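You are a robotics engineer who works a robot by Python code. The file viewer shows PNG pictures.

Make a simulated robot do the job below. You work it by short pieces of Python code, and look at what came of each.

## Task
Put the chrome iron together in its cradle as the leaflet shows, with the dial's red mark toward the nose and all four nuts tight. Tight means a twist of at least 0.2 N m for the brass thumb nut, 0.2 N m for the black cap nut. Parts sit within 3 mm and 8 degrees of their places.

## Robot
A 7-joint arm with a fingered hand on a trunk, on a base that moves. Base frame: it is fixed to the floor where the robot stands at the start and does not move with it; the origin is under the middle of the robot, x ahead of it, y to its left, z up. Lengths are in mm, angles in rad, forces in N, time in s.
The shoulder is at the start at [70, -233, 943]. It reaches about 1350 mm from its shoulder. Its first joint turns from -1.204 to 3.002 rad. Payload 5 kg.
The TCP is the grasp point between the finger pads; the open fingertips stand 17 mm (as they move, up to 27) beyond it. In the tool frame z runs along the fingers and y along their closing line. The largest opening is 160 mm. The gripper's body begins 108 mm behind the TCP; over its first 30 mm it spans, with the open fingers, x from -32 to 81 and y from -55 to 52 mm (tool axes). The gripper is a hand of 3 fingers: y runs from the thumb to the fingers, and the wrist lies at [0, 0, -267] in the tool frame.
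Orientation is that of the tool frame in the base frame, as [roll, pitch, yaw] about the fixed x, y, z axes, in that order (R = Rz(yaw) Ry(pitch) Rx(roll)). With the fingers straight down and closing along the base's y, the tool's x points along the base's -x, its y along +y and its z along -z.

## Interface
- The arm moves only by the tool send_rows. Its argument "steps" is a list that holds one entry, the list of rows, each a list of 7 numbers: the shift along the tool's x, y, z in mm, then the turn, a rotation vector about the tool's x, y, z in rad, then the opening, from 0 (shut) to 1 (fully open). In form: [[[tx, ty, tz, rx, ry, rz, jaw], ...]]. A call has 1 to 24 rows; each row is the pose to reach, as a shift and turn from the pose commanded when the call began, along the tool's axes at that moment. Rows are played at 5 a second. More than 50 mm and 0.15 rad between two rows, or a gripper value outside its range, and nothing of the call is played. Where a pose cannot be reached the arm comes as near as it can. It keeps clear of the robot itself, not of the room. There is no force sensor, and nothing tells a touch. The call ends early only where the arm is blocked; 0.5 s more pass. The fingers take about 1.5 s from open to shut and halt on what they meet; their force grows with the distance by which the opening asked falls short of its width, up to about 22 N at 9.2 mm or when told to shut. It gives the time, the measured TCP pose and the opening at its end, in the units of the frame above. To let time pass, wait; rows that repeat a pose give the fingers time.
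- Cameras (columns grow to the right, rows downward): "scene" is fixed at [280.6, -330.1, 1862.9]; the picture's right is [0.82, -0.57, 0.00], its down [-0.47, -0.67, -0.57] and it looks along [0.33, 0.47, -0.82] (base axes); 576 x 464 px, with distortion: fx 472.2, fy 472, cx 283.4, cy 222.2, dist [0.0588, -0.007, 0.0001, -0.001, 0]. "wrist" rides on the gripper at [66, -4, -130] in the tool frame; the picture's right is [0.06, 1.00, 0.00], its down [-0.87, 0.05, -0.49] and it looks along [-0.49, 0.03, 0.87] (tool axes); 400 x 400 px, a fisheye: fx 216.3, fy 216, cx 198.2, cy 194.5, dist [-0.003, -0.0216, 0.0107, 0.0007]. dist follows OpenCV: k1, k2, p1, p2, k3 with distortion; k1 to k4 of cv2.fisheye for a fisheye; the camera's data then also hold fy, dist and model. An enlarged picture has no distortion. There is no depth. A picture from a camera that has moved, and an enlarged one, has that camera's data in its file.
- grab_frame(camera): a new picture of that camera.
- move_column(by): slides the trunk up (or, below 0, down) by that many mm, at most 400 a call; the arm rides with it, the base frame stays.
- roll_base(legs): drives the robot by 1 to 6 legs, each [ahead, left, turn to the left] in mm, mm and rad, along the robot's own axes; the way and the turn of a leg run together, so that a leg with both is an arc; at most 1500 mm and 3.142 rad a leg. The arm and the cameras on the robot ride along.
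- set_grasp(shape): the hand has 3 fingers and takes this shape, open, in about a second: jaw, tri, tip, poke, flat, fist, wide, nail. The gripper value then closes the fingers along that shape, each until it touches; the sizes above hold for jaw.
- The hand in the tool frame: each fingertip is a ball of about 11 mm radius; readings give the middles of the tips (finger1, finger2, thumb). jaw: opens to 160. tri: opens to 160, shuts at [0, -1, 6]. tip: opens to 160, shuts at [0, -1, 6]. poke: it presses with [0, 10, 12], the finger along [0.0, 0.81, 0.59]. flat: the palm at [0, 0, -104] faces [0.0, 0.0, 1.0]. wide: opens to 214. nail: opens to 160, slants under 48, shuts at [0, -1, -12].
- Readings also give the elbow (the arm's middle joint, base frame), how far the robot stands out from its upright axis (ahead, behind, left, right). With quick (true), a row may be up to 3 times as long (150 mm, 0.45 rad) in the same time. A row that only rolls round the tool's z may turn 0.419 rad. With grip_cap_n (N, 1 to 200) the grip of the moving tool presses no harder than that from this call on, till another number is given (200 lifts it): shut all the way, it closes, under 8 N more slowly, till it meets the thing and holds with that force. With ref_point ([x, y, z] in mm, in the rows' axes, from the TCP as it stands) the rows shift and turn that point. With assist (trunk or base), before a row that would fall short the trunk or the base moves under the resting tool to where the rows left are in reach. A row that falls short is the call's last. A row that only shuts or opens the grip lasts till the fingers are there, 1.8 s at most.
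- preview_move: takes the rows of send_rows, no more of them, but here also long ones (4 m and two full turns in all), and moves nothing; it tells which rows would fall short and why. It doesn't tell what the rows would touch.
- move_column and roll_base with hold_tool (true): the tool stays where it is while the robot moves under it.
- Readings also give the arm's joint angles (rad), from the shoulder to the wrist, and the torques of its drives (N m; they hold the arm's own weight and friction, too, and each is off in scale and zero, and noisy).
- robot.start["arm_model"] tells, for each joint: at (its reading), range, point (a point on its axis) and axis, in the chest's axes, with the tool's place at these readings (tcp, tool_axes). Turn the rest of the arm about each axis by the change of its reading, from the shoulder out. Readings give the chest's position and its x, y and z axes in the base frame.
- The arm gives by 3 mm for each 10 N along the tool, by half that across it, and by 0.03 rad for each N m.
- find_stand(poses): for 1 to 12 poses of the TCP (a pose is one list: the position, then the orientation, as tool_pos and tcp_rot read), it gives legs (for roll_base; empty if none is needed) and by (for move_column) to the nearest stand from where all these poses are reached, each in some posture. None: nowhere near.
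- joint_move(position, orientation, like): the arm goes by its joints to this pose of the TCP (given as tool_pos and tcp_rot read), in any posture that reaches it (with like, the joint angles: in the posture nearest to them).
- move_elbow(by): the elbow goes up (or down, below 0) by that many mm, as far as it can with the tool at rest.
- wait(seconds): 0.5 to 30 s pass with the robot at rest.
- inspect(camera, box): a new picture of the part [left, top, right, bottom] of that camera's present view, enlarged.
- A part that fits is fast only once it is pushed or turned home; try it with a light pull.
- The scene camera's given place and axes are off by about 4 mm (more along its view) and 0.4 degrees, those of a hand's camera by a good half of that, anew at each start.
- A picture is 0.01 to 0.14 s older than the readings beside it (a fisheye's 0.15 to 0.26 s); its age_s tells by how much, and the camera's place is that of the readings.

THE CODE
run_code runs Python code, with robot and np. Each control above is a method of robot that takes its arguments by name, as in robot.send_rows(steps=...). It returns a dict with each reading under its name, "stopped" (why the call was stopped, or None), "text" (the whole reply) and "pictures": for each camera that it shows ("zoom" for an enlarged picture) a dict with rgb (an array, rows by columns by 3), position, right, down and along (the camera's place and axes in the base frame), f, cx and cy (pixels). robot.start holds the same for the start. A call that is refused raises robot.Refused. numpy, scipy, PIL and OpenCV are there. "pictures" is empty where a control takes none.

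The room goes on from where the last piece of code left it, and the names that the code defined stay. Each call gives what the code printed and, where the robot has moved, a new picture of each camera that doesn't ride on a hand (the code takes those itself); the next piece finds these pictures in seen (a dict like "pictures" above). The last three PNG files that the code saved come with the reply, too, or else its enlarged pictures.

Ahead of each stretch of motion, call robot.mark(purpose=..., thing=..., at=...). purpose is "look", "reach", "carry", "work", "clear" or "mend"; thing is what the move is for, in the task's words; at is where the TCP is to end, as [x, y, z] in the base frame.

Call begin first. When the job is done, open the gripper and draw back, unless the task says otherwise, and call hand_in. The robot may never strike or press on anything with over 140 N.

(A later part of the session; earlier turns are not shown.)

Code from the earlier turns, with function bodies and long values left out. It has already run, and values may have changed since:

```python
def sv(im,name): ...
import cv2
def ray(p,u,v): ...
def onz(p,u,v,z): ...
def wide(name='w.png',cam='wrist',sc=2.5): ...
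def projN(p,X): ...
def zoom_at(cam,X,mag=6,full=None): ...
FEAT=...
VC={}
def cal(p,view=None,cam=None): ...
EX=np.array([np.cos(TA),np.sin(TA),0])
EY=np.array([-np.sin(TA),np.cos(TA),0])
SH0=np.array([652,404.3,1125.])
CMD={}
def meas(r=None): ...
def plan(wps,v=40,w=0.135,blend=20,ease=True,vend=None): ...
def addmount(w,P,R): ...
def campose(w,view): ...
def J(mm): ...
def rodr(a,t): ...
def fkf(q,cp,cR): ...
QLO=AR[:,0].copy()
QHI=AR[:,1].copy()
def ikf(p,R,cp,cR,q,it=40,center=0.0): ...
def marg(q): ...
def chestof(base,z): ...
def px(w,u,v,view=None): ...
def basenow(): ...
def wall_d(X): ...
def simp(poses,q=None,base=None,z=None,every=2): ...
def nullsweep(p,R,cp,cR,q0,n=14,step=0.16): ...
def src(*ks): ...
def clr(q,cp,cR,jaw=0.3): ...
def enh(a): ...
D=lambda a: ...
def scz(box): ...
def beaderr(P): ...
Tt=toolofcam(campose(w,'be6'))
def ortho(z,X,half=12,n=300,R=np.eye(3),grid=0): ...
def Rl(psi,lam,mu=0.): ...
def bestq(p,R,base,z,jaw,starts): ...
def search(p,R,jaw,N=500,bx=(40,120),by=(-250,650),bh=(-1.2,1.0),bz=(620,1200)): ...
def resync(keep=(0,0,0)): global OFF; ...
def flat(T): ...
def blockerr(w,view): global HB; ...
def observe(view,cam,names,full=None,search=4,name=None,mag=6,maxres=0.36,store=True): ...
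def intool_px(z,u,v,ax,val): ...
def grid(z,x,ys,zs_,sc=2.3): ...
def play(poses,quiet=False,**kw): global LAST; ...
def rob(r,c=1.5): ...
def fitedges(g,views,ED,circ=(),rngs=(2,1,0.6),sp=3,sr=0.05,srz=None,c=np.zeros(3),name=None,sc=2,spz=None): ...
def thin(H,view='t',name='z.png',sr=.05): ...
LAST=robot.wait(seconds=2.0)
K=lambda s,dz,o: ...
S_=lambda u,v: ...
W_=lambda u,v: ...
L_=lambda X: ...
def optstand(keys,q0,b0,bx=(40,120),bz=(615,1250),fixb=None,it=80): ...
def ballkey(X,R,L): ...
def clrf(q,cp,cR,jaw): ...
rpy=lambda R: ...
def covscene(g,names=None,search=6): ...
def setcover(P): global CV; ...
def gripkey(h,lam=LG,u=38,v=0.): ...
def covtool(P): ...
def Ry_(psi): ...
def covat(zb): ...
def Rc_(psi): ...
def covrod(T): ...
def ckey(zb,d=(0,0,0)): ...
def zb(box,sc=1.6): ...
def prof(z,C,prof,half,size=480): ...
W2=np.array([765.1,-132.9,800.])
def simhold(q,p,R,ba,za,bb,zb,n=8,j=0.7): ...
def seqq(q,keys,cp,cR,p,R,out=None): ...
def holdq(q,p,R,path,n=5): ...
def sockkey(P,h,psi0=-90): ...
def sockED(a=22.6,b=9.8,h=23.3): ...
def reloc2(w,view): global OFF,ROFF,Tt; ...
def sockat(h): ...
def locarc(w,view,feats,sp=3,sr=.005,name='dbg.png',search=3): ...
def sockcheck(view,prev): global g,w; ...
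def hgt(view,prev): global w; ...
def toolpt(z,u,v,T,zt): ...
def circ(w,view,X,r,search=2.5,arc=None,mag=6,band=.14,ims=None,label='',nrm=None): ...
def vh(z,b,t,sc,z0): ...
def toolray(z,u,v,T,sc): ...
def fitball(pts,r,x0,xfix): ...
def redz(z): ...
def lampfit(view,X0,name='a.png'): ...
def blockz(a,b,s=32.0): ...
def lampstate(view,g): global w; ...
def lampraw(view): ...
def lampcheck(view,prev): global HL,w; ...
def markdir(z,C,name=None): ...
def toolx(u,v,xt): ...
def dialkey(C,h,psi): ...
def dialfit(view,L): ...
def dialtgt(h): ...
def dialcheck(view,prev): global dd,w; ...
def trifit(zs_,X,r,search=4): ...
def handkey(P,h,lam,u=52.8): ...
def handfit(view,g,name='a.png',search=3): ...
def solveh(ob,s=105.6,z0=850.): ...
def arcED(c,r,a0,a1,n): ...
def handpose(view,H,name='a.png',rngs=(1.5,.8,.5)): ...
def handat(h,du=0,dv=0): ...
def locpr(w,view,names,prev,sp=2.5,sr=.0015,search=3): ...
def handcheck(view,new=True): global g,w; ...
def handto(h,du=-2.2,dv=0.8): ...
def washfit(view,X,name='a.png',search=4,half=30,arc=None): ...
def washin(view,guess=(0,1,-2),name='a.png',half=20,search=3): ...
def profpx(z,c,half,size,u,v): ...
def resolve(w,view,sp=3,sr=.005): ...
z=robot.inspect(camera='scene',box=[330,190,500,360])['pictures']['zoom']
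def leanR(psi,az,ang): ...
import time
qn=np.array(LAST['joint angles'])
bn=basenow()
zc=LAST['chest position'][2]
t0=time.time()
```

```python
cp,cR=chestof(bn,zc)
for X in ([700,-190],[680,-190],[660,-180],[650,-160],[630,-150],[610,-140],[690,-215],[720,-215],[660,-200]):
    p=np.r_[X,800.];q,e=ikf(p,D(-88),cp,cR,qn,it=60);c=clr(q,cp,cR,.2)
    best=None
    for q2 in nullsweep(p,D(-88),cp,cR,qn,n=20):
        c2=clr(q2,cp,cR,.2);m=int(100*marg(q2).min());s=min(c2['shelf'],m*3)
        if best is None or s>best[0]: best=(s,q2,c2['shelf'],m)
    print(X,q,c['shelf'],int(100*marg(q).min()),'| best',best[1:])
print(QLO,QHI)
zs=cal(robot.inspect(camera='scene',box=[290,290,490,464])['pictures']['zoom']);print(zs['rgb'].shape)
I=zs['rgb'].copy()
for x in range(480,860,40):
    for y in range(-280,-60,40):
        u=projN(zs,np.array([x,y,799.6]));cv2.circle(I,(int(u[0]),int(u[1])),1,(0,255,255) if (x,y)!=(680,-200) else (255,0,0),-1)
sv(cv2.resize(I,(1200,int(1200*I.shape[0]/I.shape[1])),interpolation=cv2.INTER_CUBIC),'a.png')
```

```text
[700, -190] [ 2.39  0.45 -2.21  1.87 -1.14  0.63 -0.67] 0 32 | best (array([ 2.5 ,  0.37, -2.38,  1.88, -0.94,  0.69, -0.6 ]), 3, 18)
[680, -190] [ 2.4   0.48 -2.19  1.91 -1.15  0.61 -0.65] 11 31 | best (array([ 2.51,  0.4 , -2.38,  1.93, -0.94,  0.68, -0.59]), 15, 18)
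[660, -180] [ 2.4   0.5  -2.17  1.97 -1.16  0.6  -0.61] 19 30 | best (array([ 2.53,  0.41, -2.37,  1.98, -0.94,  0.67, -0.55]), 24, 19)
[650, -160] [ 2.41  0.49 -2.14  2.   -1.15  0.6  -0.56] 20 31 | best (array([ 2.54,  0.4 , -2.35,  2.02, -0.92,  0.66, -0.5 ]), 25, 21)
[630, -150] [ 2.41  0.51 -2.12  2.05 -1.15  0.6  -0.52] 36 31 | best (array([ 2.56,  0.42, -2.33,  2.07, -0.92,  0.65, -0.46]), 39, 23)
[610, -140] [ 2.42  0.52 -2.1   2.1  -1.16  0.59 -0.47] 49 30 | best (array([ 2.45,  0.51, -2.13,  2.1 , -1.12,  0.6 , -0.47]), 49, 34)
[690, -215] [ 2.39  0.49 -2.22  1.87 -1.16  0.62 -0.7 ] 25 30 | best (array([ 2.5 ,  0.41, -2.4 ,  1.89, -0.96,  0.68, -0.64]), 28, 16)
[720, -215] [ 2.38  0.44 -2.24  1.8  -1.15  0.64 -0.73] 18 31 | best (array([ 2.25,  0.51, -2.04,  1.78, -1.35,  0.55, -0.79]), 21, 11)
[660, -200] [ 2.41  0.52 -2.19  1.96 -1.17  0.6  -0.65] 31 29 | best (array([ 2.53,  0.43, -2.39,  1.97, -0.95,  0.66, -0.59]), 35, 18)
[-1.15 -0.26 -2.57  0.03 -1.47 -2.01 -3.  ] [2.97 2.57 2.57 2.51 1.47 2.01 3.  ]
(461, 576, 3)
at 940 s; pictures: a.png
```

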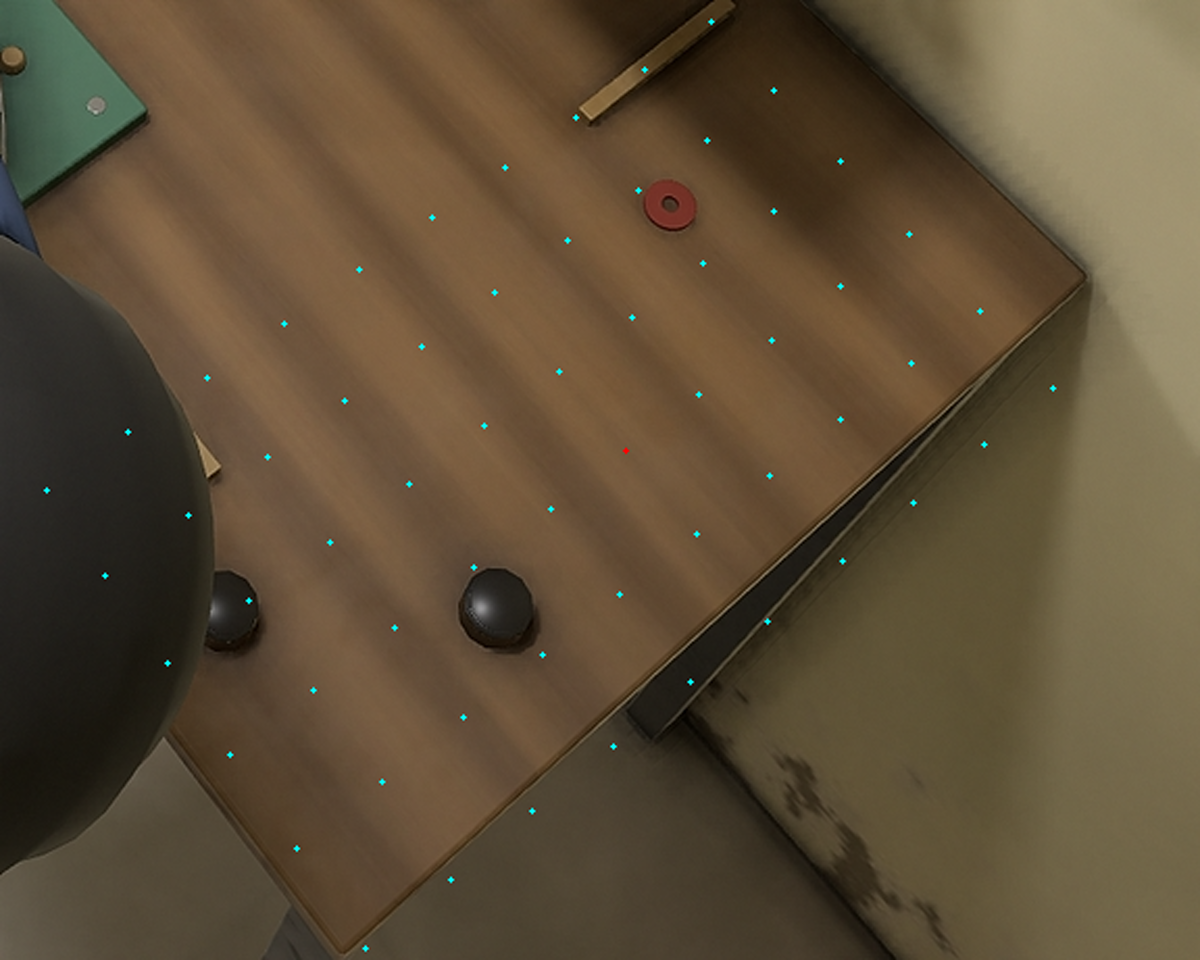

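```python
W2=np.array([765.1,-132.9,802.0]);TW=np.array([632,-150,802.]);u=(TW-W2)/np.linalg.norm(TW-W2);az=np.degrees(np.arctan2(u[1],u[0]));print(az)
PSR=az+90
def rakepose(X,mu,h,tip=np.array([0,41,6.])):
    R=leanR(PSR,az,mu);return np.r_[X[:2],799.6+h]-R@tip,R
for mu in (30,35,40):
    print('mu',mu)
    p0=CMD['p'].copy()
    pl,Rk=rakepose(W2+u*45,mu,48);ps_,_=rakepose(W2-u*26,mu,30);pd,_=rakepose(W2-u*26,mu,13);pe,_=rakepose(TW-u*10,mu,13)
    ps=plan([(p0+[0,0,30],None,J(36)),([545,120,975],None,J(45)),([600,-40,930],leanR(PSR,az,mu*.6),J(60)),(pl,Rk,J(60)),(ps_,Rk,J(60)),(pd,Rk,J(60)),(pe,Rk,J(60))],v=45)
    q=simp(ps,None,None,None,3)
```

```text
-172.6790380390044
mu 30
0 [527. 205. 918.] [ 2.54  0.12 -1.65  2.05 -1.05  0.84  0.14] {'shelf': 94, 'wall': 267, 'rods': 55, 'table': 156, 'back': 364, 'cover': 99, 'm': 38} [ 343. -202. 1359.]
3 [542. 135. 969.] [ 2.61  0.22 -1.73  2.02 -1.11  0.93 -0.04] {'shelf': 72, 'wall': 246, 'rods': 99, 'table': 207, 'back': 347, 'cover': 151, 'm': 35} [ 290. -244. 1374.]
6 [580.  18. 946.] [ 2.61  0.42 -1.84  2.15 -1.09  0.68 -0.21] {'shelf': 73, 'wall': 224, 'rods': 82, 'table': 172, 'back': 330, 'cover': 118, 'm': 36} [ 239. -341. 1347.]
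9 [653. -73. 910.] [ 2.54  0.55 -1.96  2.16 -1.05  0.4  -0.39] {'shelf': 62, 'wall': 168, 'rods': 150, 'table': 121, 'back': 326, 'cover': 117, 'm': 34} [ 229. -410. 1298.]
12 [ 758. -132.  872.] [ 2.41  0.58 -2.04  2.05 -0.96  0.19 -0.55] {'shelf': 26, 'wall': 77, 'rods': 241, 'table': 71, 'back': 336, 'cover': 197, 'm': 46} [ 265. -439. 1252.]
15 [ 781. -131.  838.] [ 2.36  0.55 -2.06  2.02 -0.93  0.14 -0.56] {'shelf': 30, 'wall': 54, 'rods': 249, 'table': 37, 'back': 344, 'cover': 207, 'm': 49} [ 292. -436. 1237.]
18 [ 674. -145.  838.] [ 2.45  0.7  -2.06  2.25 -0.97  0.13 -0.49] {'shelf': 111, 'wall': 161, 'rods': 219, 'table': 37, 'back': 320, 'cover': 165, 'm': 26} [ 212. -477. 1236.]
worst {'shelf': 2, 'wall': 17, 'rods': 55, 'table': 37, 'back': 320, 'cover': 99, 'm': 26}
mu 35
0 [527. 205. 918.] [ 2.54  0.12 -1.65  2.05 -1.05  0.84  0.14] {'shelf': 94, 'wall': 267, 'rods': 55, 'table': 156, 'back': 364, 'cover': 99, 'm': 38} [ 343. -202. 1359.]
3 [542. 135. 969.] [ 2.61  0.22 -1.73  2.02 -1.11  0.93 -0.04] {'shelf': 72, 'wall': 246, 'rods': 99, 'table': 206, 'back': 347, 'cover': 151, 'm': 35} [ 290. -244. 1374.]
6 [580.  18. 946.] [ 2.61  0.44 -1.83  2.17 -1.08  0.65 -0.19] {'shelf': 76, 'wall': 226, 'rods': 80, 'table': 169, 'back': 329, 'cover': 116, 'm': 34} [ 235. -346. 1345.]
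9 [652. -73. 911.] [ 2.54  0.58 -1.94  2.21 -1.03  0.34 -0.37] {'shelf': 75, 'wall': 174, 'rods': 149, 'table': 117, 'back': 323, 'cover': 114, 'm': 30} [ 220. -421. 1292.]
12 [ 756. -132.  875.] [ 2.41  0.62 -2.03  2.1  -0.93  0.1  -0.54] {'shelf': 46, 'wall': 85, 'rods': 237, 'table': 66, 'back': 332, 'cover': 195, 'm': 41} [ 253. -455. 1241.]
15 [ 778. -131.  841.] [ 2.35  0.6  -2.05  2.08 -0.9   0.04 -0.55] {'shelf': 49, 'wall': 64, 'rods': 245, 'table': 32, 'back': 340, 'cover': 205, 'm': 43} [ 279. -453. 1226.]
18 [ 672. -145.  841.] [ 2.44  0.74 -2.05  2.3  -0.95  0.03 -0.48] {'shelf': 134, 'wall': 171, 'rods': 218, 'table': 32, 'back': 315, 'cover': 165, 'm': 21} [ 199. -491. 1223.]
worst {'shelf': 21, 'wall': 27, 'rods': 55, 'table': 32, 'back': 315, 'cover': 99, 'm': 21}
mu 40
0 [527. 205. 919.] [ 2.54  0.12 -1.65  2.05 -1.05  0.85  0.14] {'shelf': 95, 'wall': 267, 'rods': 55, 'table': 157, 'back': 363, 'cover': 99, 'm': 38} [ 342. -202. 1359.]
3 [544. 128. 971.] [ 2.61  0.23 -1.74  2.02 -1.12  0.93 -0.06] {'shelf': 70, 'wall': 244, 'rods': 99, 'table': 209, 'back': 345, 'cover': 153, 'm': 35} [ 286. -248. 1374.]
6 [585.   4. 943.] [ 2.61  0.48 -1.83  2.21 -1.07  0.57 -0.19] {'shelf': 82, 'wall': 227, 'rods': 86, 'table': 160, 'back': 325, 'cover': 108, 'm': 30} [ 224. -364. 1337.]
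9 [670. -85. 906.] [ 2.51  0.62 -1.95  2.23 -1.    0.21 -0.38] {'shelf': 80, 'wall': 165, 'rods': 165, 'table': 102, 'back': 322, 'cover': 122, 'm': 27} [ 216. -440. 1276.]
12 [ 784. -130.  869.] [ 2.36  0.63 -2.02  2.1  -0.88 -0.02 -0.56] {'shelf': 48, 'wall': 65, 'rods': 245, 'table': 53, 'back': 336, 'cover': 210, 'm': 41} [ 265. -462. 1224.]
15 [ 737. -137.  844.] [ 2.37  0.69 -2.04  2.22 -0.89 -0.07 -0.52] {'shelf': 99, 'wall': 113, 'rods': 227, 'table': 27, 'back': 327, 'cover': 181, 'm': 29} [ 238. -483. 1214.]
17 [ 669. -145.  844.] [ 2.43  0.78 -2.03  2.35 -0.93 -0.07 -0.48] {'shelf': 156, 'wall': 181, 'rods': 218, 'table': 27, 'back': 312, 'cover': 164, 'm': 16} [ 186. -505. 1209.]
worst {'shelf': 40, 'wall': 35, 'rods': 55, 'table': 27, 'back': 312, 'cover': 99, 'm': 16}
at 940 s; pictures: none, as the robot has not moved
```

```python
mu=39
robot.mark(purpose='clear',thing='red washer',at=[527.6,200.9,940])
p0=CMD['p'].copy();R0=CMD['R']
play([(p0,R0,J(34))],quiet=True,grip_cap_n=200)
pl,Rk=rakepose(W2+u*45,mu,50)
robot.mark(purpose='reach',thing='second red washer',at=list(map(float,pl)))
ps=plan([(p0+[0,0,28],None,J(34),16),([545,130,975],None,J(45)),([600,-40,930],leanR(PSR,az,mu*.65),J(60)),(pl,Rk,J(60),35)],v=45)
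play(ps+[ps[-1]]*2);print(LAST['fingertips'])
w=wide('w.png');addmount(w,*meas());VC['w2a']=np.zeros(6);reloc2(w,'w2a')
Xo,r_,Xi=washfit('w2a',W2,'a.png',search=6,half=45);print(Xo,r_)
C=campose(w,'w2a')[0];Xs=C+(Xo-C)*10.95/r_;print('by radius',Xs)
```

```text
t 944.6 pos [750.4, -136.3, 879.3] rot [-2.467, 0.008, -1.435] open 59.2 stopped None
  q [ 2.4   0.67 -2.01  2.15 -0.92  0.02 -0.54] elbow [237.1, -468.4, 1232.3] base [76.7, 188.7, -0.376] chest z 898.9 shelf: 169.0 116.0 110.0
  err [ 2.08 -1.24 -0.77] [0.41 0.41 0.46] {'shelf': 69, 'wall': 101, 'rods': 234, 'table': 67, 'back': 326, 'cover': 193}
[[15.2, 41.1, -1.8], [-15.6, 40.6, -2.4], [-0.2, -41.7, -3.8]]
true-cmd [ 1.63 -0.73 -2.3 ] [0.31 0.4  0.33]
washer outer [-0.67 34.51 69.41] r 10.95 e 0.31 hole [-0.62 34.6  69.34] r 3.61 e 0.17
[ 766.05 -132.47  802.  ] 10.953266041133048
by radius [ 766.02 -132.49  802.05]
at 945 s; pictures: scene, w.png, a.png
```

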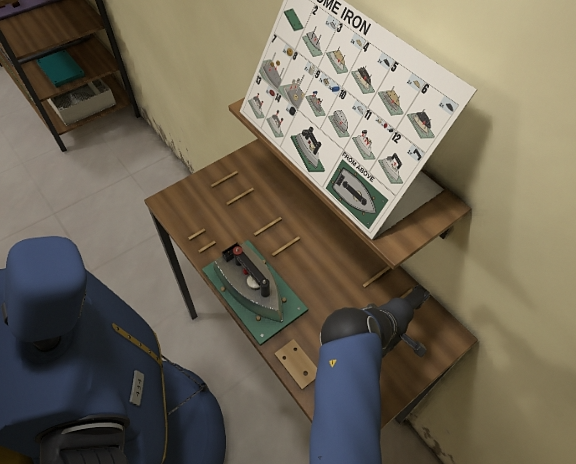

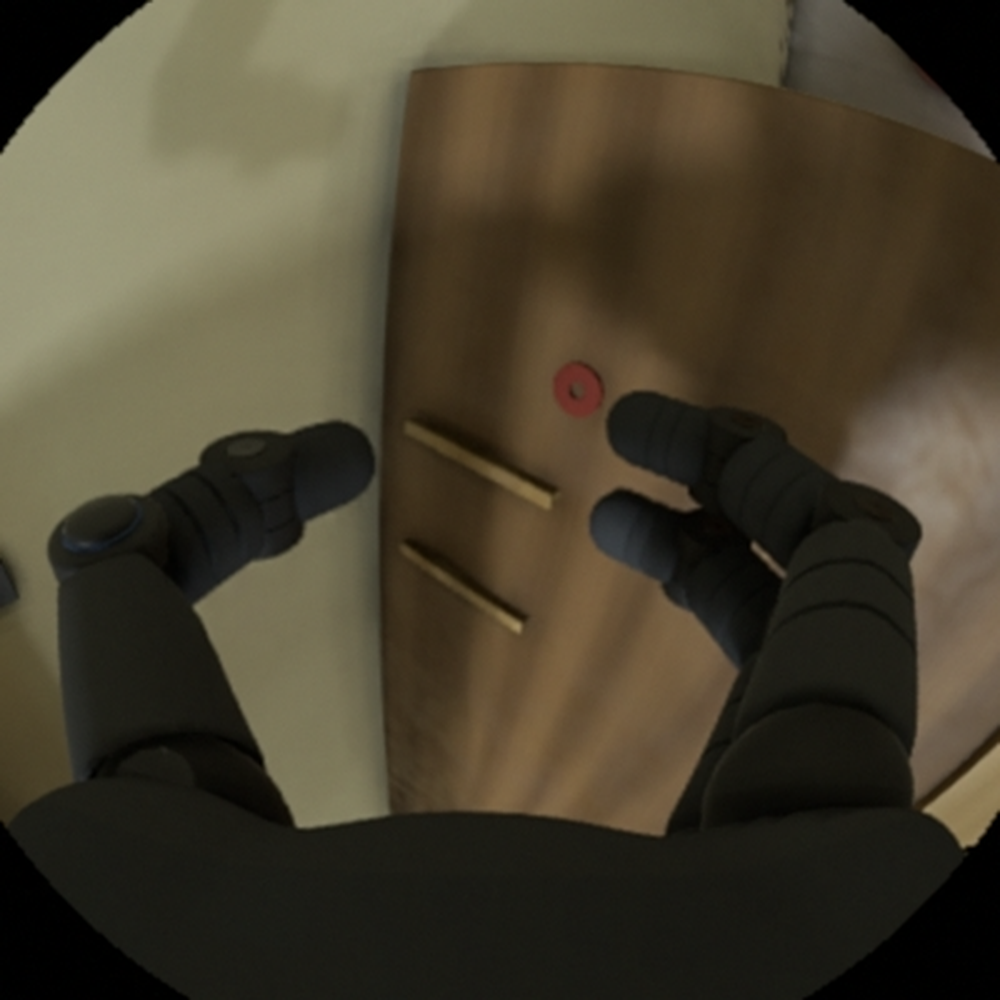

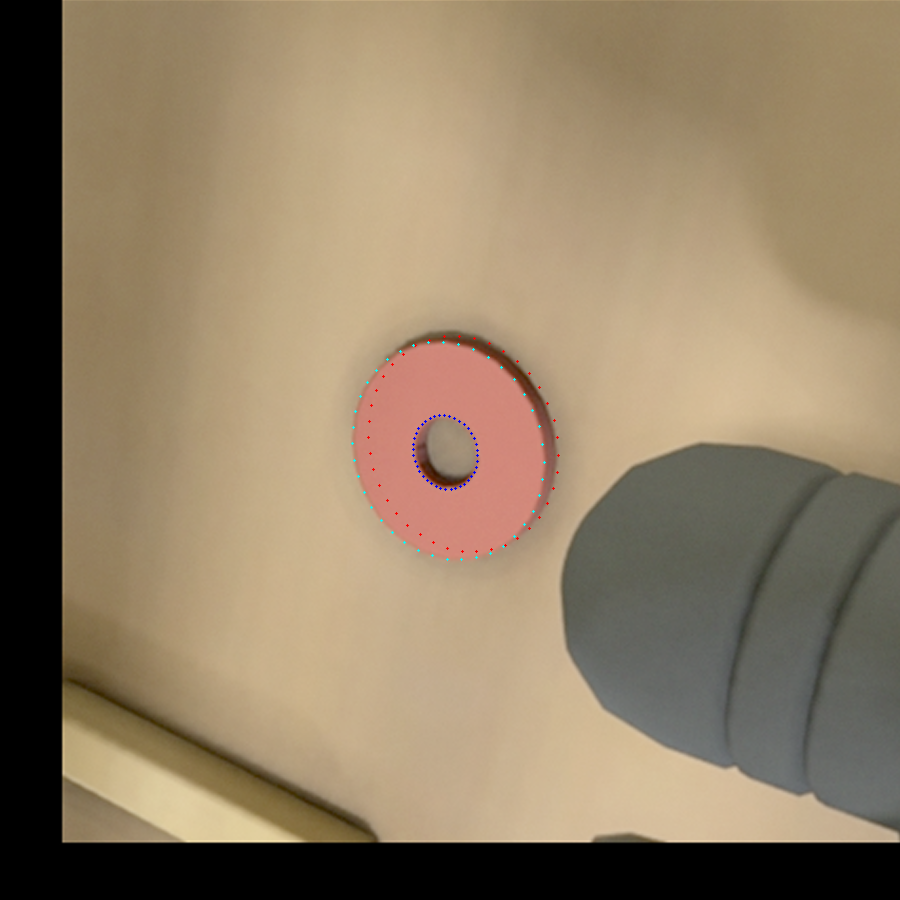

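```python
W2=np.array([766.05,-132.5,802.05]);u=(TW-W2)/np.linalg.norm(TW-W2)
for uv in ((412,75),(385,330),(382,620)):
    print(onz(*px(w,*uv,'w2a'),799.6))
tipn=np.array([0,46,5.])
pa,Rk=rakepose(W2-u*17,mu,30,tipn);pa=pa-[1.6,-0.7,0]
print('thumb',pa+Rk@[0,-47,5],wall_d(pa+Rk@[0,-47,5]))
ps=plan([(pa+u*20+[0,0,10],Rk,J(68),25),(pa,Rk,J(70),14)]);simp(ps,None,None,None,2)
```

```text
[ 887.08 -252.63  799.6 ]
[ 882.24 -119.44  799.6 ]
[869.61  94.01 799.6 ]
thumb [ 852.99 -120.39  888.13] [29.63]
0 [ 759. -133.  878.] [ 2.39  0.65 -2.01  2.13 -0.91  0.01 -0.54] {'shelf': 60, 'wall': 89, 'rods': 236, 'table': 63, 'back': 328, 'cover': 196, 'm': 38} [ 246. -469. 1228.]
2 [ 797. -128.  871.] [ 2.35  0.6  -2.02  2.05 -0.89  0.01 -0.56] {'shelf': 34, 'wall': 49, 'rods': 251, 'table': 55, 'back': 338, 'cover': 217, 'm': 45} [ 277. -455. 1225.]
4 [ 814. -125.  862.] [ 2.33  0.57 -2.02  2.02 -0.88 -0.   -0.58] {'shelf': 30, 'wall': 33, 'rods': 257, 'table': 47, 'back': 342, 'cover': 226, 'm': 48} [ 292. -449. 1221.]
worst {'shelf': 30, 'wall': 33, 'rods': 236, 'table': 47, 'back': 328, 'cover': 196, 'm': 38}
at 945 s; pictures: none, as the robot has not moved
```

```python
robot.mark(purpose='reach',thing='second red washer',at=list(map(float,pa)))
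play(ps+[ps[-1]]*2);print(LAST['fingertips'],LAST['joint torques'])
w=wide('w.png');addmount(w,*meas());VC['w2b']=np.zeros(6);reloc2(w,'w2b')
for t in LAST['fingertips']: print(Tt[0]+Tt[1]@np.array(t))
z=cal(zoom_at('wrist',Tt[0]+Tt[1]@[0,50,0],mag=3,full=cal(w,'w2b')),'w2b');I=cv2.resize(enh(z['rgb']),(1000,1000),interpolation=cv2.INTER_CUBIC);sv(I,'a.png')
```

```text
t 946.0 pos [816.2, -125.6, 860.2] rot [-2.468, 0.008, -1.437] open 69.5 stopped None
  q [ 2.33  0.58 -2.02  2.02 -0.88  0.01 -0.58] elbow [292.2, -449.5, 1222.5] base [76.7, 188.7, -0.376] chest z 898.5 shelf: 105.0 74.0 76.0
  err [ 2.56 -0.16 -2.23] [0.4  0.46 0.35] {'shelf': 30, 'wall': 37, 'rods': 258, 'table': 49, 'back': 343, 'cover': 225}
[[15.5, 46.7, 3.7], [-15.0, 45.0, 3.1], [-0.7, -47.2, 3.1]] [43.14, -6.92, 18.08, -10.3, 1.33, -0.98, -0.12]
true-cmd [ 0.84  1.58 -2.54] [0.34 0.41 0.31]
[ 782.65 -143.55  827.74]
[ 779.54 -113.2   829.48]
[ 852.87 -118.2   886.95]
at 946 s; pictures: scene, w.png, a.png
```

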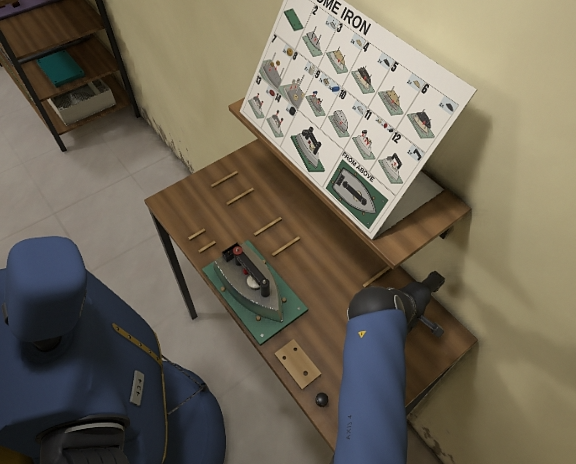

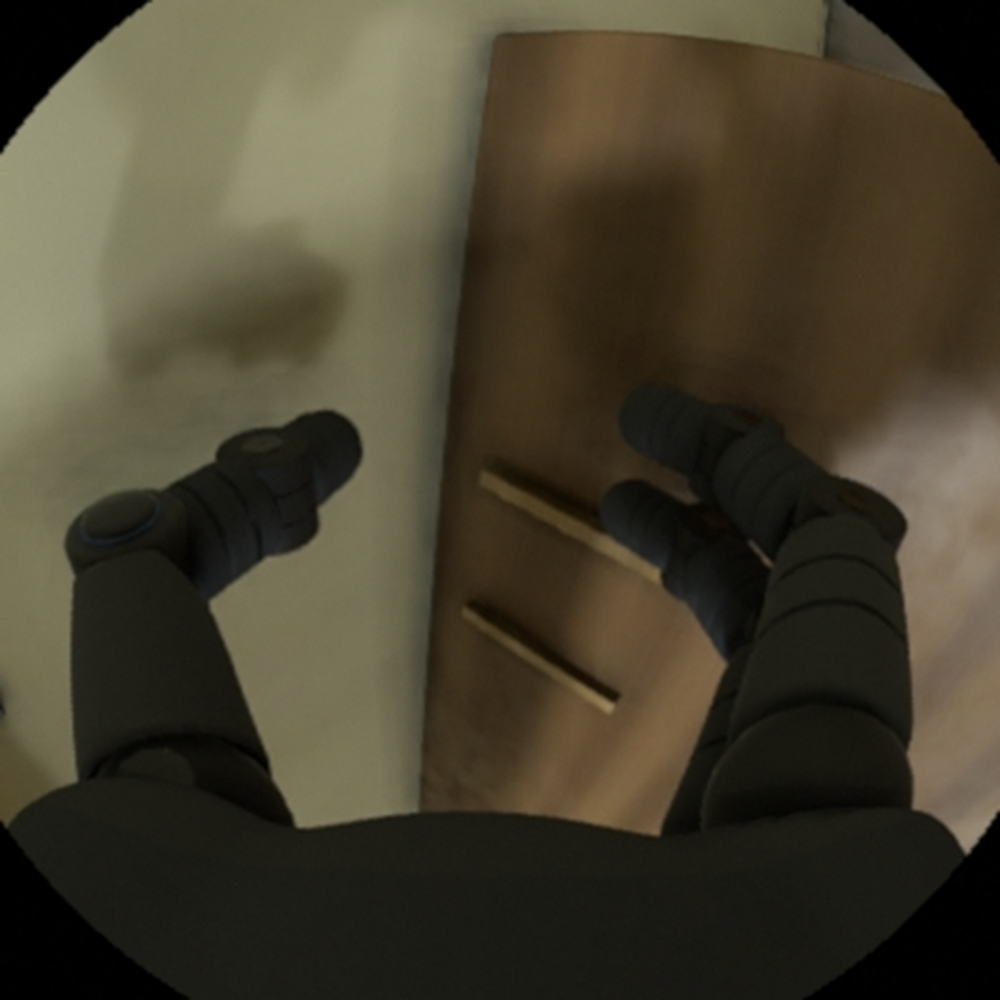

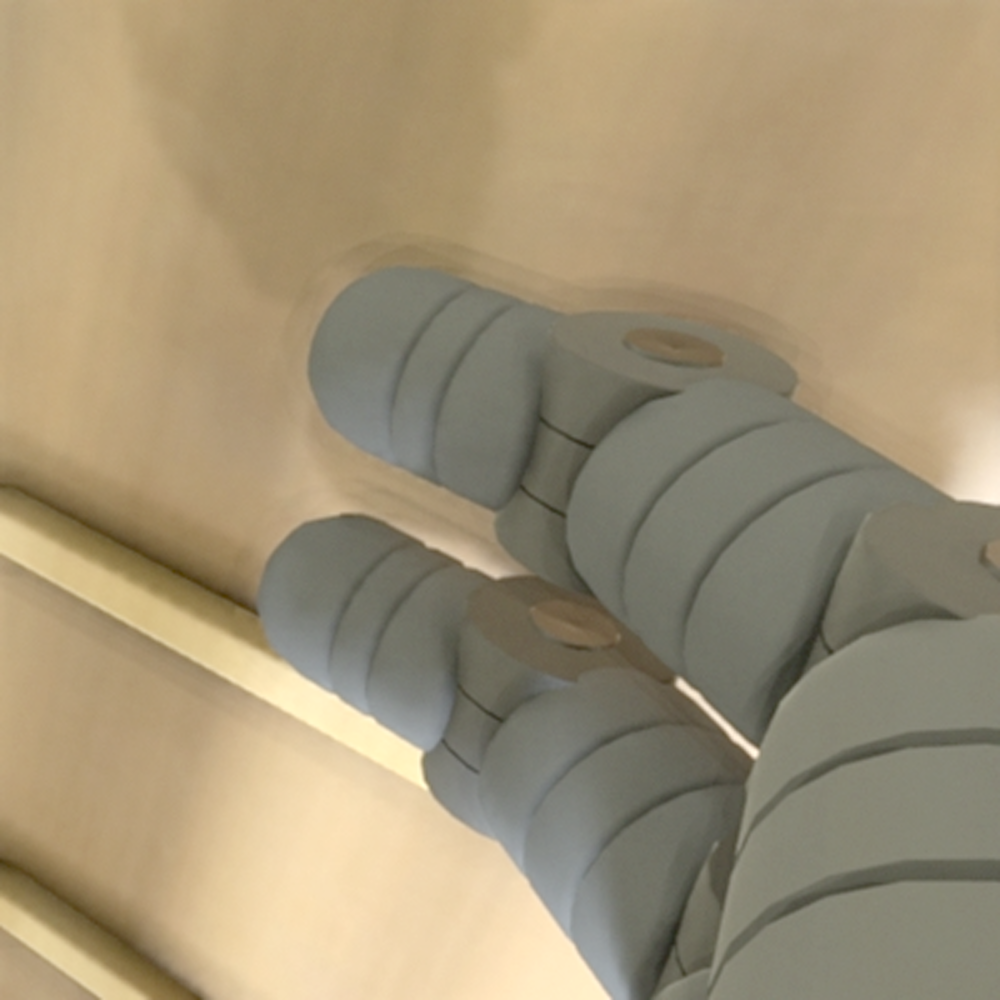

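```python
sc=z['rgb'].shape[0]/1000
for name,uv in dict(dip1=(672,346),dip1_l=(552,325),dip1_r=(797,382),dip2=(575,622)).items():
    o,d=ray(z,uv[0]*sc,uv[1]*sc);o=Tt[1].T@(o-Tt[0]);d=Tt[1].T@d
    for x in ((25,27,29) if '1' in name else (-5,-3,-1)):
        P=o+d*(x-o[0])/d[0];print(name,x,P,'world z',(Tt[0]+Tt[1]@P)[2].round(1))
```

```text
dip1 25 [ 25.    63.48 -13.92] world z 831.0
dip1 27 [ 27.    60.31 -19.53] world z 837.3
dip1 29 [ 29.    57.14 -25.13] world z 843.6
dip1_l 25 [ 25.    53.58 -10.26] world z 834.3
dip1_l 27 [ 27.    50.89 -16.04] world z 840.5
dip1_l 29 [ 29.    48.2  -21.82] world z 846.6
dip1_r 25 [ 25.    71.43 -21.1 ] world z 831.6
dip1_r 27 [ 27.    67.88 -26.36] world z 837.9
dip1_r 29 [ 29.    64.33 -31.61] world z 844.2
dip2 -5 [ -5.    62.63 -14.66] world z 832.3
dip2 -3 [ -3.    60.82 -17.89] world z 835.9
dip2 -1 [ -1.    59.01 -21.12] world z 839.6
at 946 s; pictures: none, as the robot has not moved
```

```python
p=CMD['p']+[0,-1,-20.5]
ps=plan([(p,None,None,8)]);play(ps+[ps[-1]]);print(LAST['fingertips'],LAST['joint torques'])
w=wide('w.png');addmount(w,*meas());VC['w2c']=np.zeros(6);reloc2(w,'w2c')
for t in LAST['fingertips']: print(Tt[0]+Tt[1]@np.array(t))
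z=cal(zoom_at('wrist',Tt[0]+Tt[1]@[0,50,0],mag=3,full=cal(w,'w2c')),'w2c');I=cv2.resize(enh(z['rgb']),(1000,1000),interpolation=cv2.INTER_CUBIC);sv(I,'a.png')
```

```text
t 947.1 pos [816.7, -125.9, 841.6] rot [-2.461, 0.001, -1.439] open 69.5 stopped None
  q [ 2.31  0.58 -2.03  2.04 -0.86 -0.03 -0.58] elbow [298.5, -448.3, 1217.6] base [76.7, 188.7, -0.376] chest z 898.8 shelf: 104.0 84.0 90.0
  err [ 3.06  0.54 -0.33] [0.06 0.01 0.23] {'shelf': 40, 'wall': 36, 'rods': 250, 'table': 31, 'back': 344, 'cover': 222}
[[16.1, 45.0, 3.4], [-15.0, 45.0, 3.1], [-0.7, -47.2, 3.1]] [43.14, -6.7, 16.73, -9.9, 1.18, -0.77, -0.13]
true-cmd [2.79 0.52 0.6 ] [ 0.25 -0.05  0.22]
[ 786.02 -146.06  811.46]
[ 781.75 -115.25  811.82]
[ 854.61 -120.28  869.89]
at 947 s; pictures: scene, w.png, a.png
```

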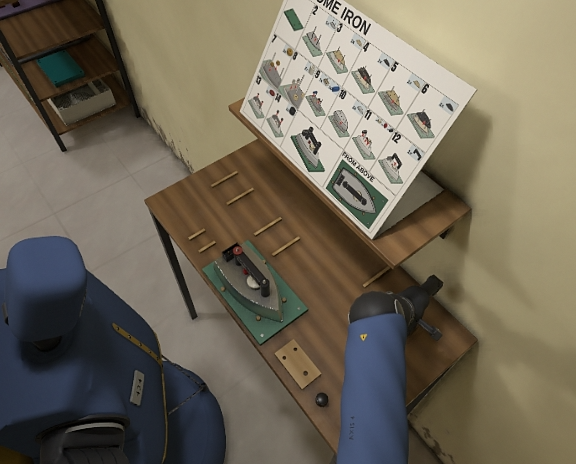

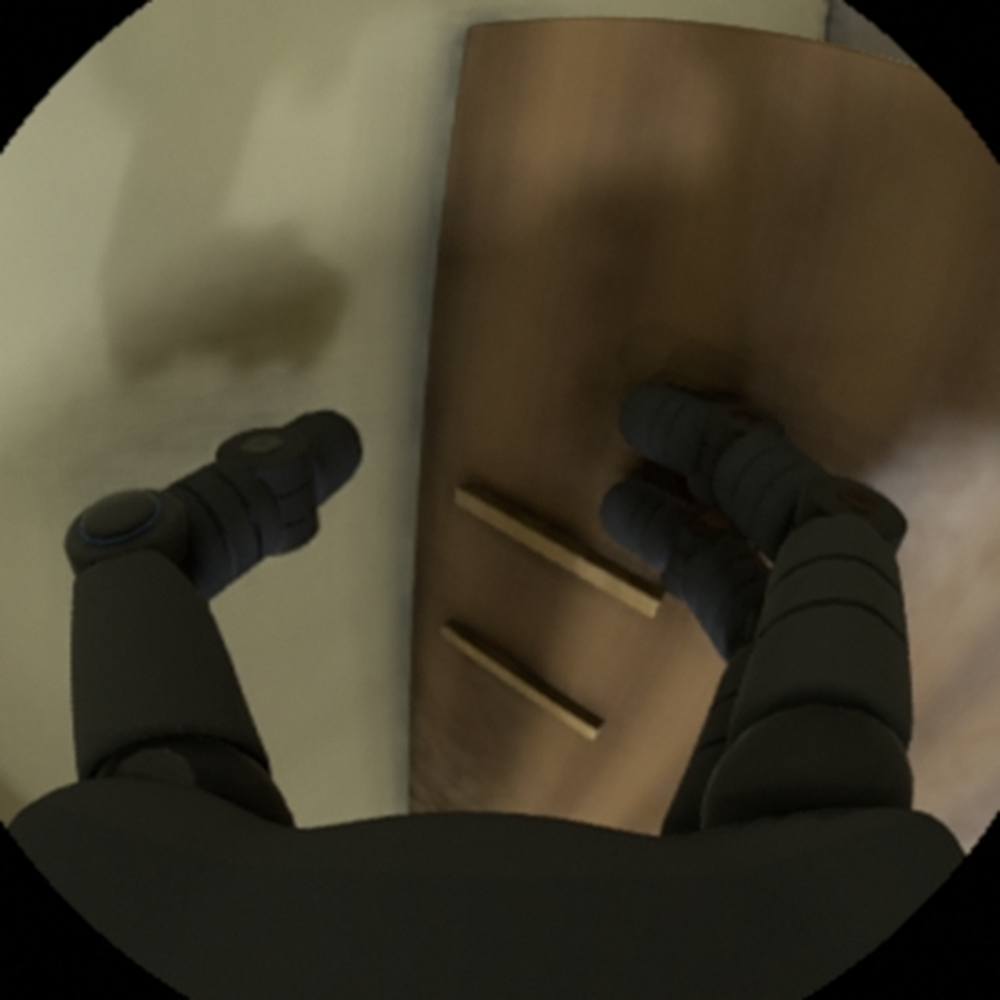

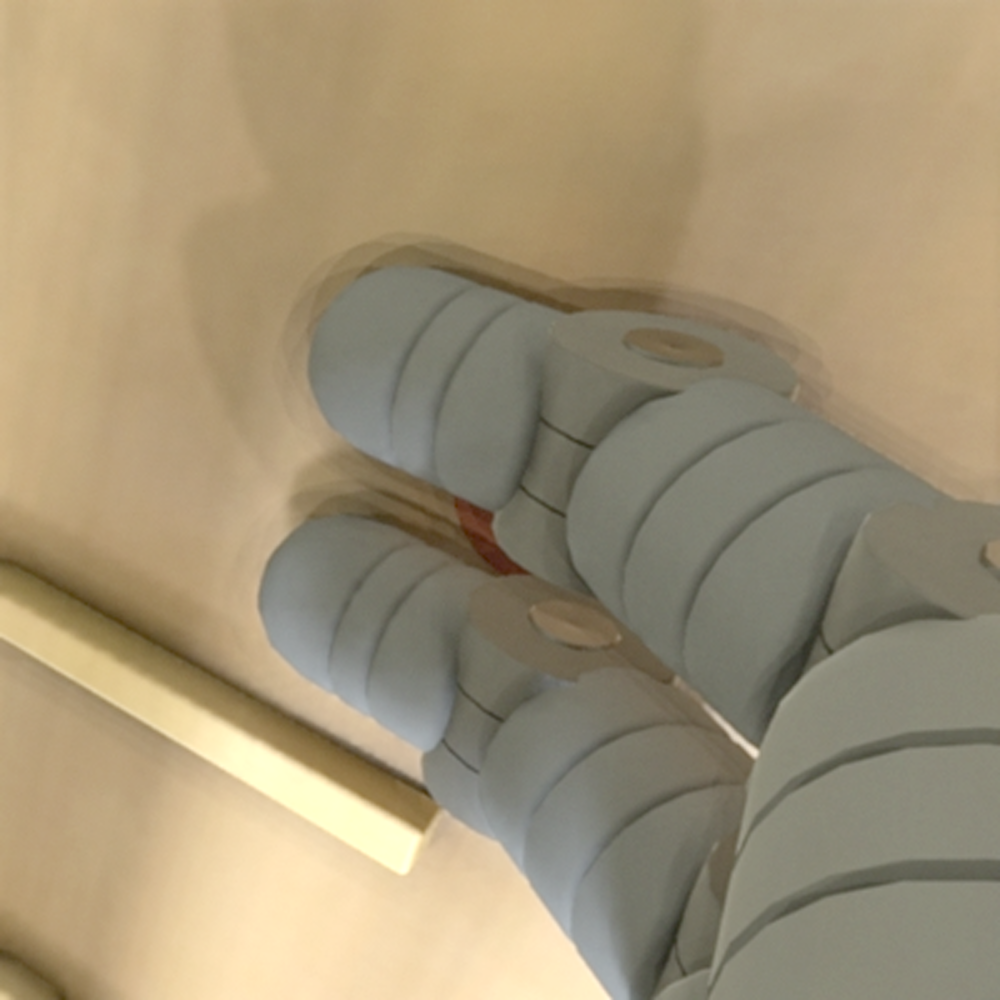

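```python
robot.mark(purpose='work',thing='second red washer',at=[690,-142,840])
pk0=CMD['p']+[0,0,-3.2]
ps=plan([(pk0,None,None,4),(pk0+u*42,None,None,14)]);play(ps+[ps[-1]]);print(LAST['fingertips'],LAST['joint torques'])
w=wide('w.png');addmount(w,*meas());VC['w2d']=np.zeros(6);reloc2(w,'w2d')
for t in LAST['fingertips']: print(Tt[0]+Tt[1]@np.array(t))
z=cal(zoom_at('wrist',Tt[0]+Tt[1]@[0,50,0],mag=3,full=cal(w,'w2d')),'w2d');I=cv2.resize(enh(z['rgb']),(1000,1000),interpolation=cv2.INTER_CUBIC);sv(I,'a.png')
```

```text
t 948.8 pos [774.1, -132.1, 840.1] rot [-2.461, 0.001, -1.439] open 69.9 stopped None
  q [ 2.34  0.63 -2.04  2.13 -0.88 -0.05 -0.55] elbow [269.1, -465.3, 1218.2] base [76.7, 188.7, -0.376] chest z 899.9 shelf: 140.0 112.0 113.0
  err [ 2.1  -0.22  1.38] [0.06 0.01 0.23] {'shelf': 66, 'wall': 75, 'rods': 240, 'table': 30, 'back': 337, 'cover': 200}
[[15.5, 43.1, 4.8], [-15.5, 42.9, 4.9], [-0.7, -47.2, 3.1]] [35.35, -9.11, 13.3, -5.93, -0.2, 0.89, -0.17]
true-cmd [ 3.18 -0.44  1.16] [0.03 0.08 0.3 ]
[ 746.99 -151.72  809.05]
[ 743.1  -120.96  809.12]
[ 813.42 -126.52  867.13]
at 949 s; pictures: scene, w.png, a.png
```

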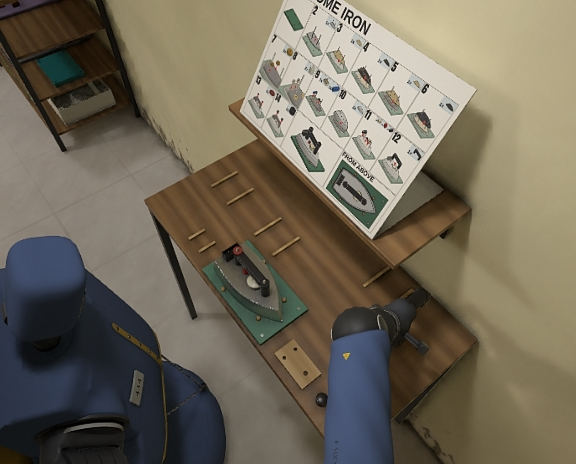

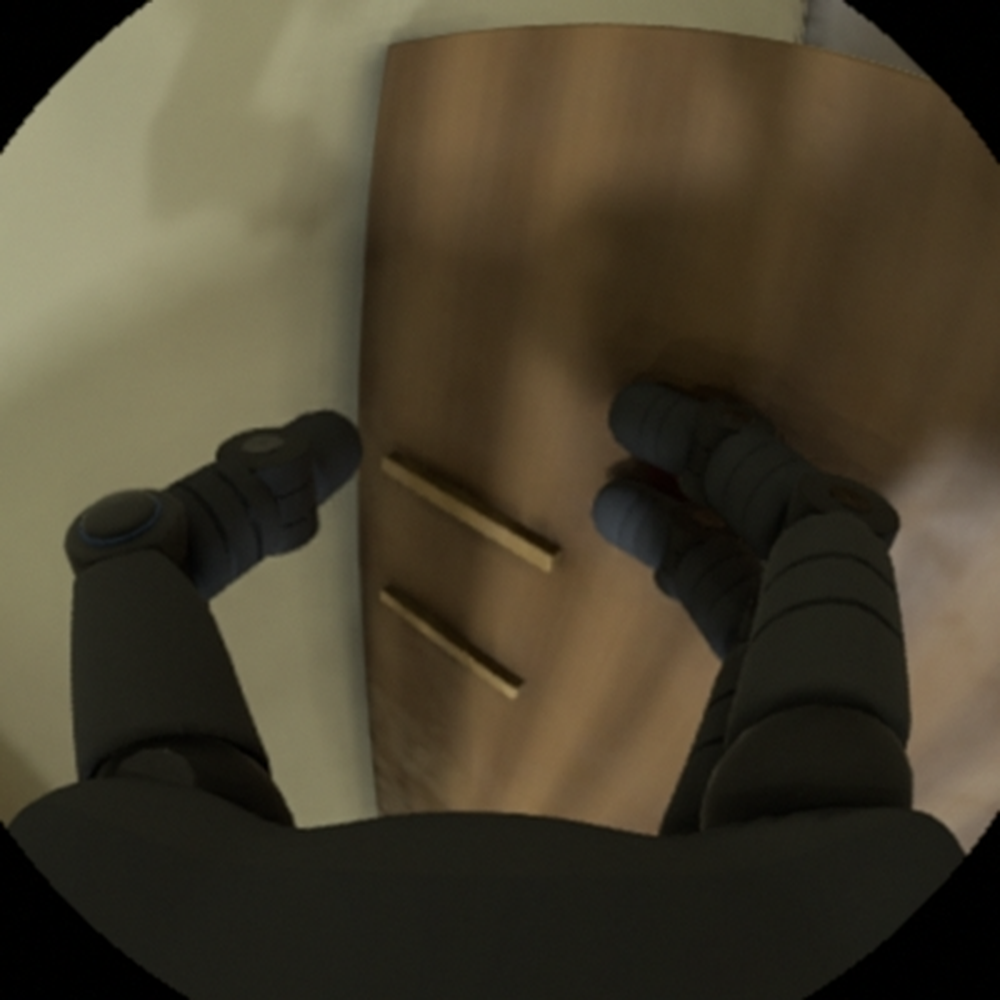

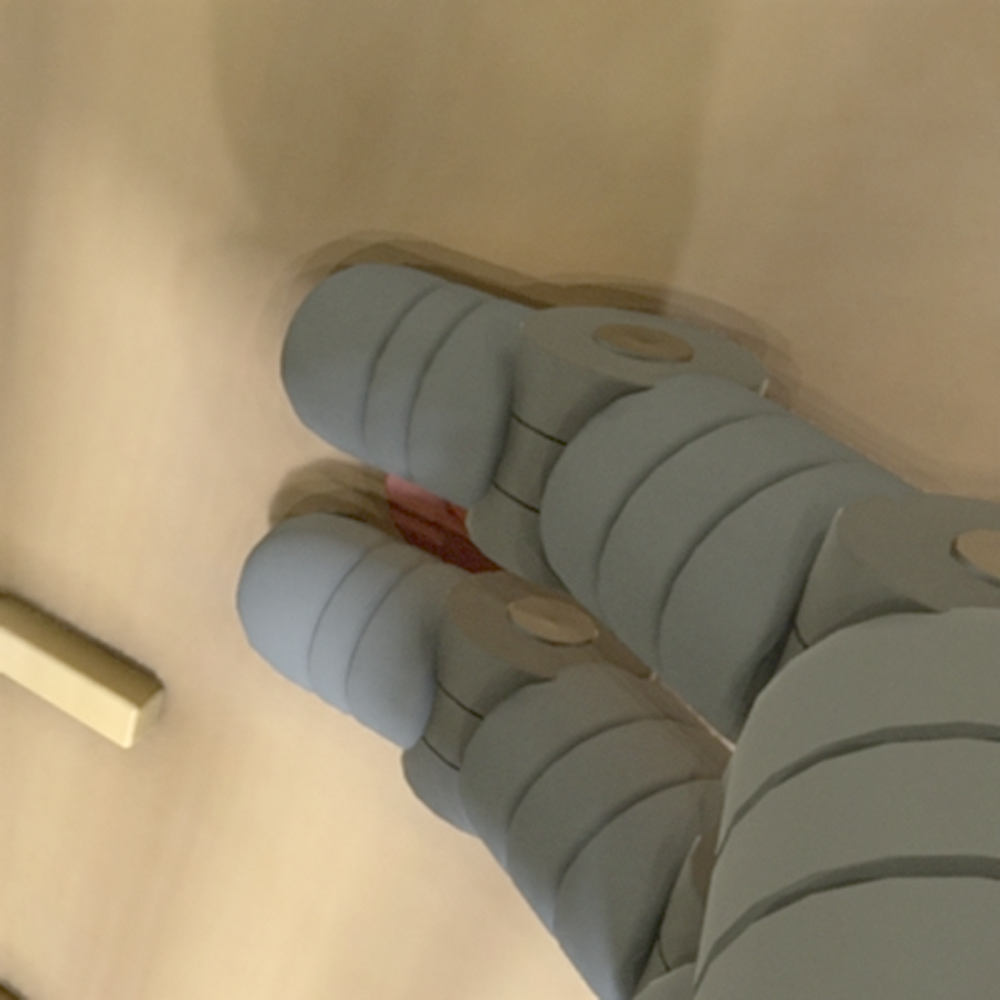

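```python
pk1=CMD['p'].copy();pe=pk1+u*103+[0,0,0.5]
ps=plan([(pe,None,None,18)]);play(ps,quiet=True)
robot.mark(purpose='reach',thing='second red washer',at=[632,-150,800])
hov=np.r_[TW[:2],828.]-[1.5,-1,1.5]
ps=plan([(pe+[1,0,13],None,J(66),10),(pe+[-18,-2,10],leanR(PSR-2,az,22),J(46),20),(hov+[0,0,6],D(-88),J(32),20),(hov,D(-88),J(32),8)])
for p_,R_,j_ in ps:
    o=j_*160;zt=np.interp(o,[48,60,70],[-12,-2,4]);print(p_.round(),round(o),(p_+R_@[0,o/2+10.5,zt])[2].round(1)-810,(p_+R_@[0,60,-21])[2].round(1)-811.5)
simp(ps,None,None,None,0)
```

```text
[ 670. -145.  844.] 69 3.1000000000000227 10.799999999999955
[ 670. -145.  851.] 66 13.399999999999977 19.200000000000045
[ 663. -146.  851.] 58 23.600000000000023 25.600000000000023
[ 655. -147.  850.] 50 34.5 31.899999999999977
[ 648. -148.  846.] 44 37.60000000000002 36.0
[ 642. -148.  841.] 39 37.0 38.39999999999998
[ 635. -149.  836.] 35 35.700000000000045 40.60000000000002
[ 631. -149.  830.] 32 32.10000000000002 39.5
[ 630. -149.  826.] 32 28.5 36.0
worst {'shelf': 25, 'wall': 173, 'rods': 216, 'table': 28, 'back': 312, 'cover': 159, 'm': 17}
at 951 s; pictures: scene
```

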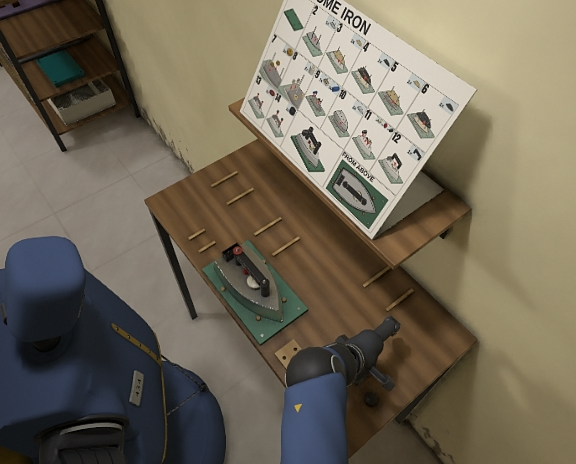

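```python
hov=np.r_[TW[:2],818.]-[1.5,-1,1.5]
ps=plan([(pe+[1,0,12],None,J(66),10),(pe+[-20,-2,0],leanR(PSR-2,az,22),J(46),20),(hov+[0,0,6],D(-88),J(32),20),(hov,D(-88),J(32),8)])
for p_,R_,j_ in ps:
    o=j_*160;zt=np.interp(o,[48,60,70],[-12,-2,4]);print(p_.round(),round(o),(p_+R_@[0,o/2+10.5,zt])[2].round(1)-810,(p_+R_@[0,60,-21])[2].round(1)-811.5)
simp(ps,None,None,None,0)
play(ps+[ps[-1]]*2);print(LAST['fingertips'],LAST['joint torques'])
w=wide('w.png');addmount(w,*meas());VC['w2e']=np.zeros(6);reloc2(w,'w2e')
Xo,r_,Xi=washfit('w2e',TW,'a.png',search=8,half=35);print(Xo,r_)
C=campose(w,'w2e')[0];Xs=C+(Xo-C)*10.95/r_;print('by radius',Xs,Tt[1].T@(Xs-Tt[0]))
```

```text
[ 670. -145.  844.] 69 3.1000000000000227 10.700000000000045
[ 669. -145.  850.] 65 12.700000000000045 18.200000000000045
[ 661. -146.  846.] 57 19.399999999999977 21.0
[ 653. -147.  841.] 49 26.600000000000023 23.700000000000045
[ 646. -148.  836.] 43 27.600000000000023 26.100000000000023
[ 640. -148.  831.] 39 26.899999999999977 28.5
[ 634. -149.  826.] 35 25.700000000000045 30.700000000000045
[ 631. -149.  820.] 32 22.0 29.5
[ 630. -149.  816.] 32 18.5 26.0
worst {'shelf': 30, 'wall': 174, 'rods': 216, 'table': 28, 'back': 312, 'cover': 158, 'm': 17}
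t 953.4 pos [632.3, -149.1, 816.1] rot [-3.137, 0.005, -1.53] open 32.6 stopped None
  q [ 2.42  0.51 -2.09  2.04 -1.18  0.62 -0.53] elbow [284.0, -405.7, 1265.7] base [76.7, 188.7, -0.376] chest z 899.7 shelf: 101.0 77.0 79.0
  err [ 1.8 -0.1 -0.4] [ 0.3  -0.25  0.34] {'shelf': 33, 'wall': 170, 'rods': 217, 'table': 55, 'back': 342, 'cover': 159}
[[15.1, 25.1, -12.7], [-15.3, 25.6, -12.5], [0.0, -28.2, -14.1]] [40.74, -5.51, 15.21, -10.91, 0.06, -0.08, -0.16]
true-cmd [ 2.3  -0.73 -1.53] [ 0.26 -0.25  0.38]
washer outer [ 1.67  2.67 12.95] r 10.92 e 0.41 hole [ 1.66  2.67 12.95] r 3.58 e 0.16
[ 630.26 -151.45  802.  ] 10.915603293933222
by radius [ 630.23 -151.24  801.55] [ 1.47  2.68 13.4 ]
at 953 s; pictures: scene, w.png, a.png
```

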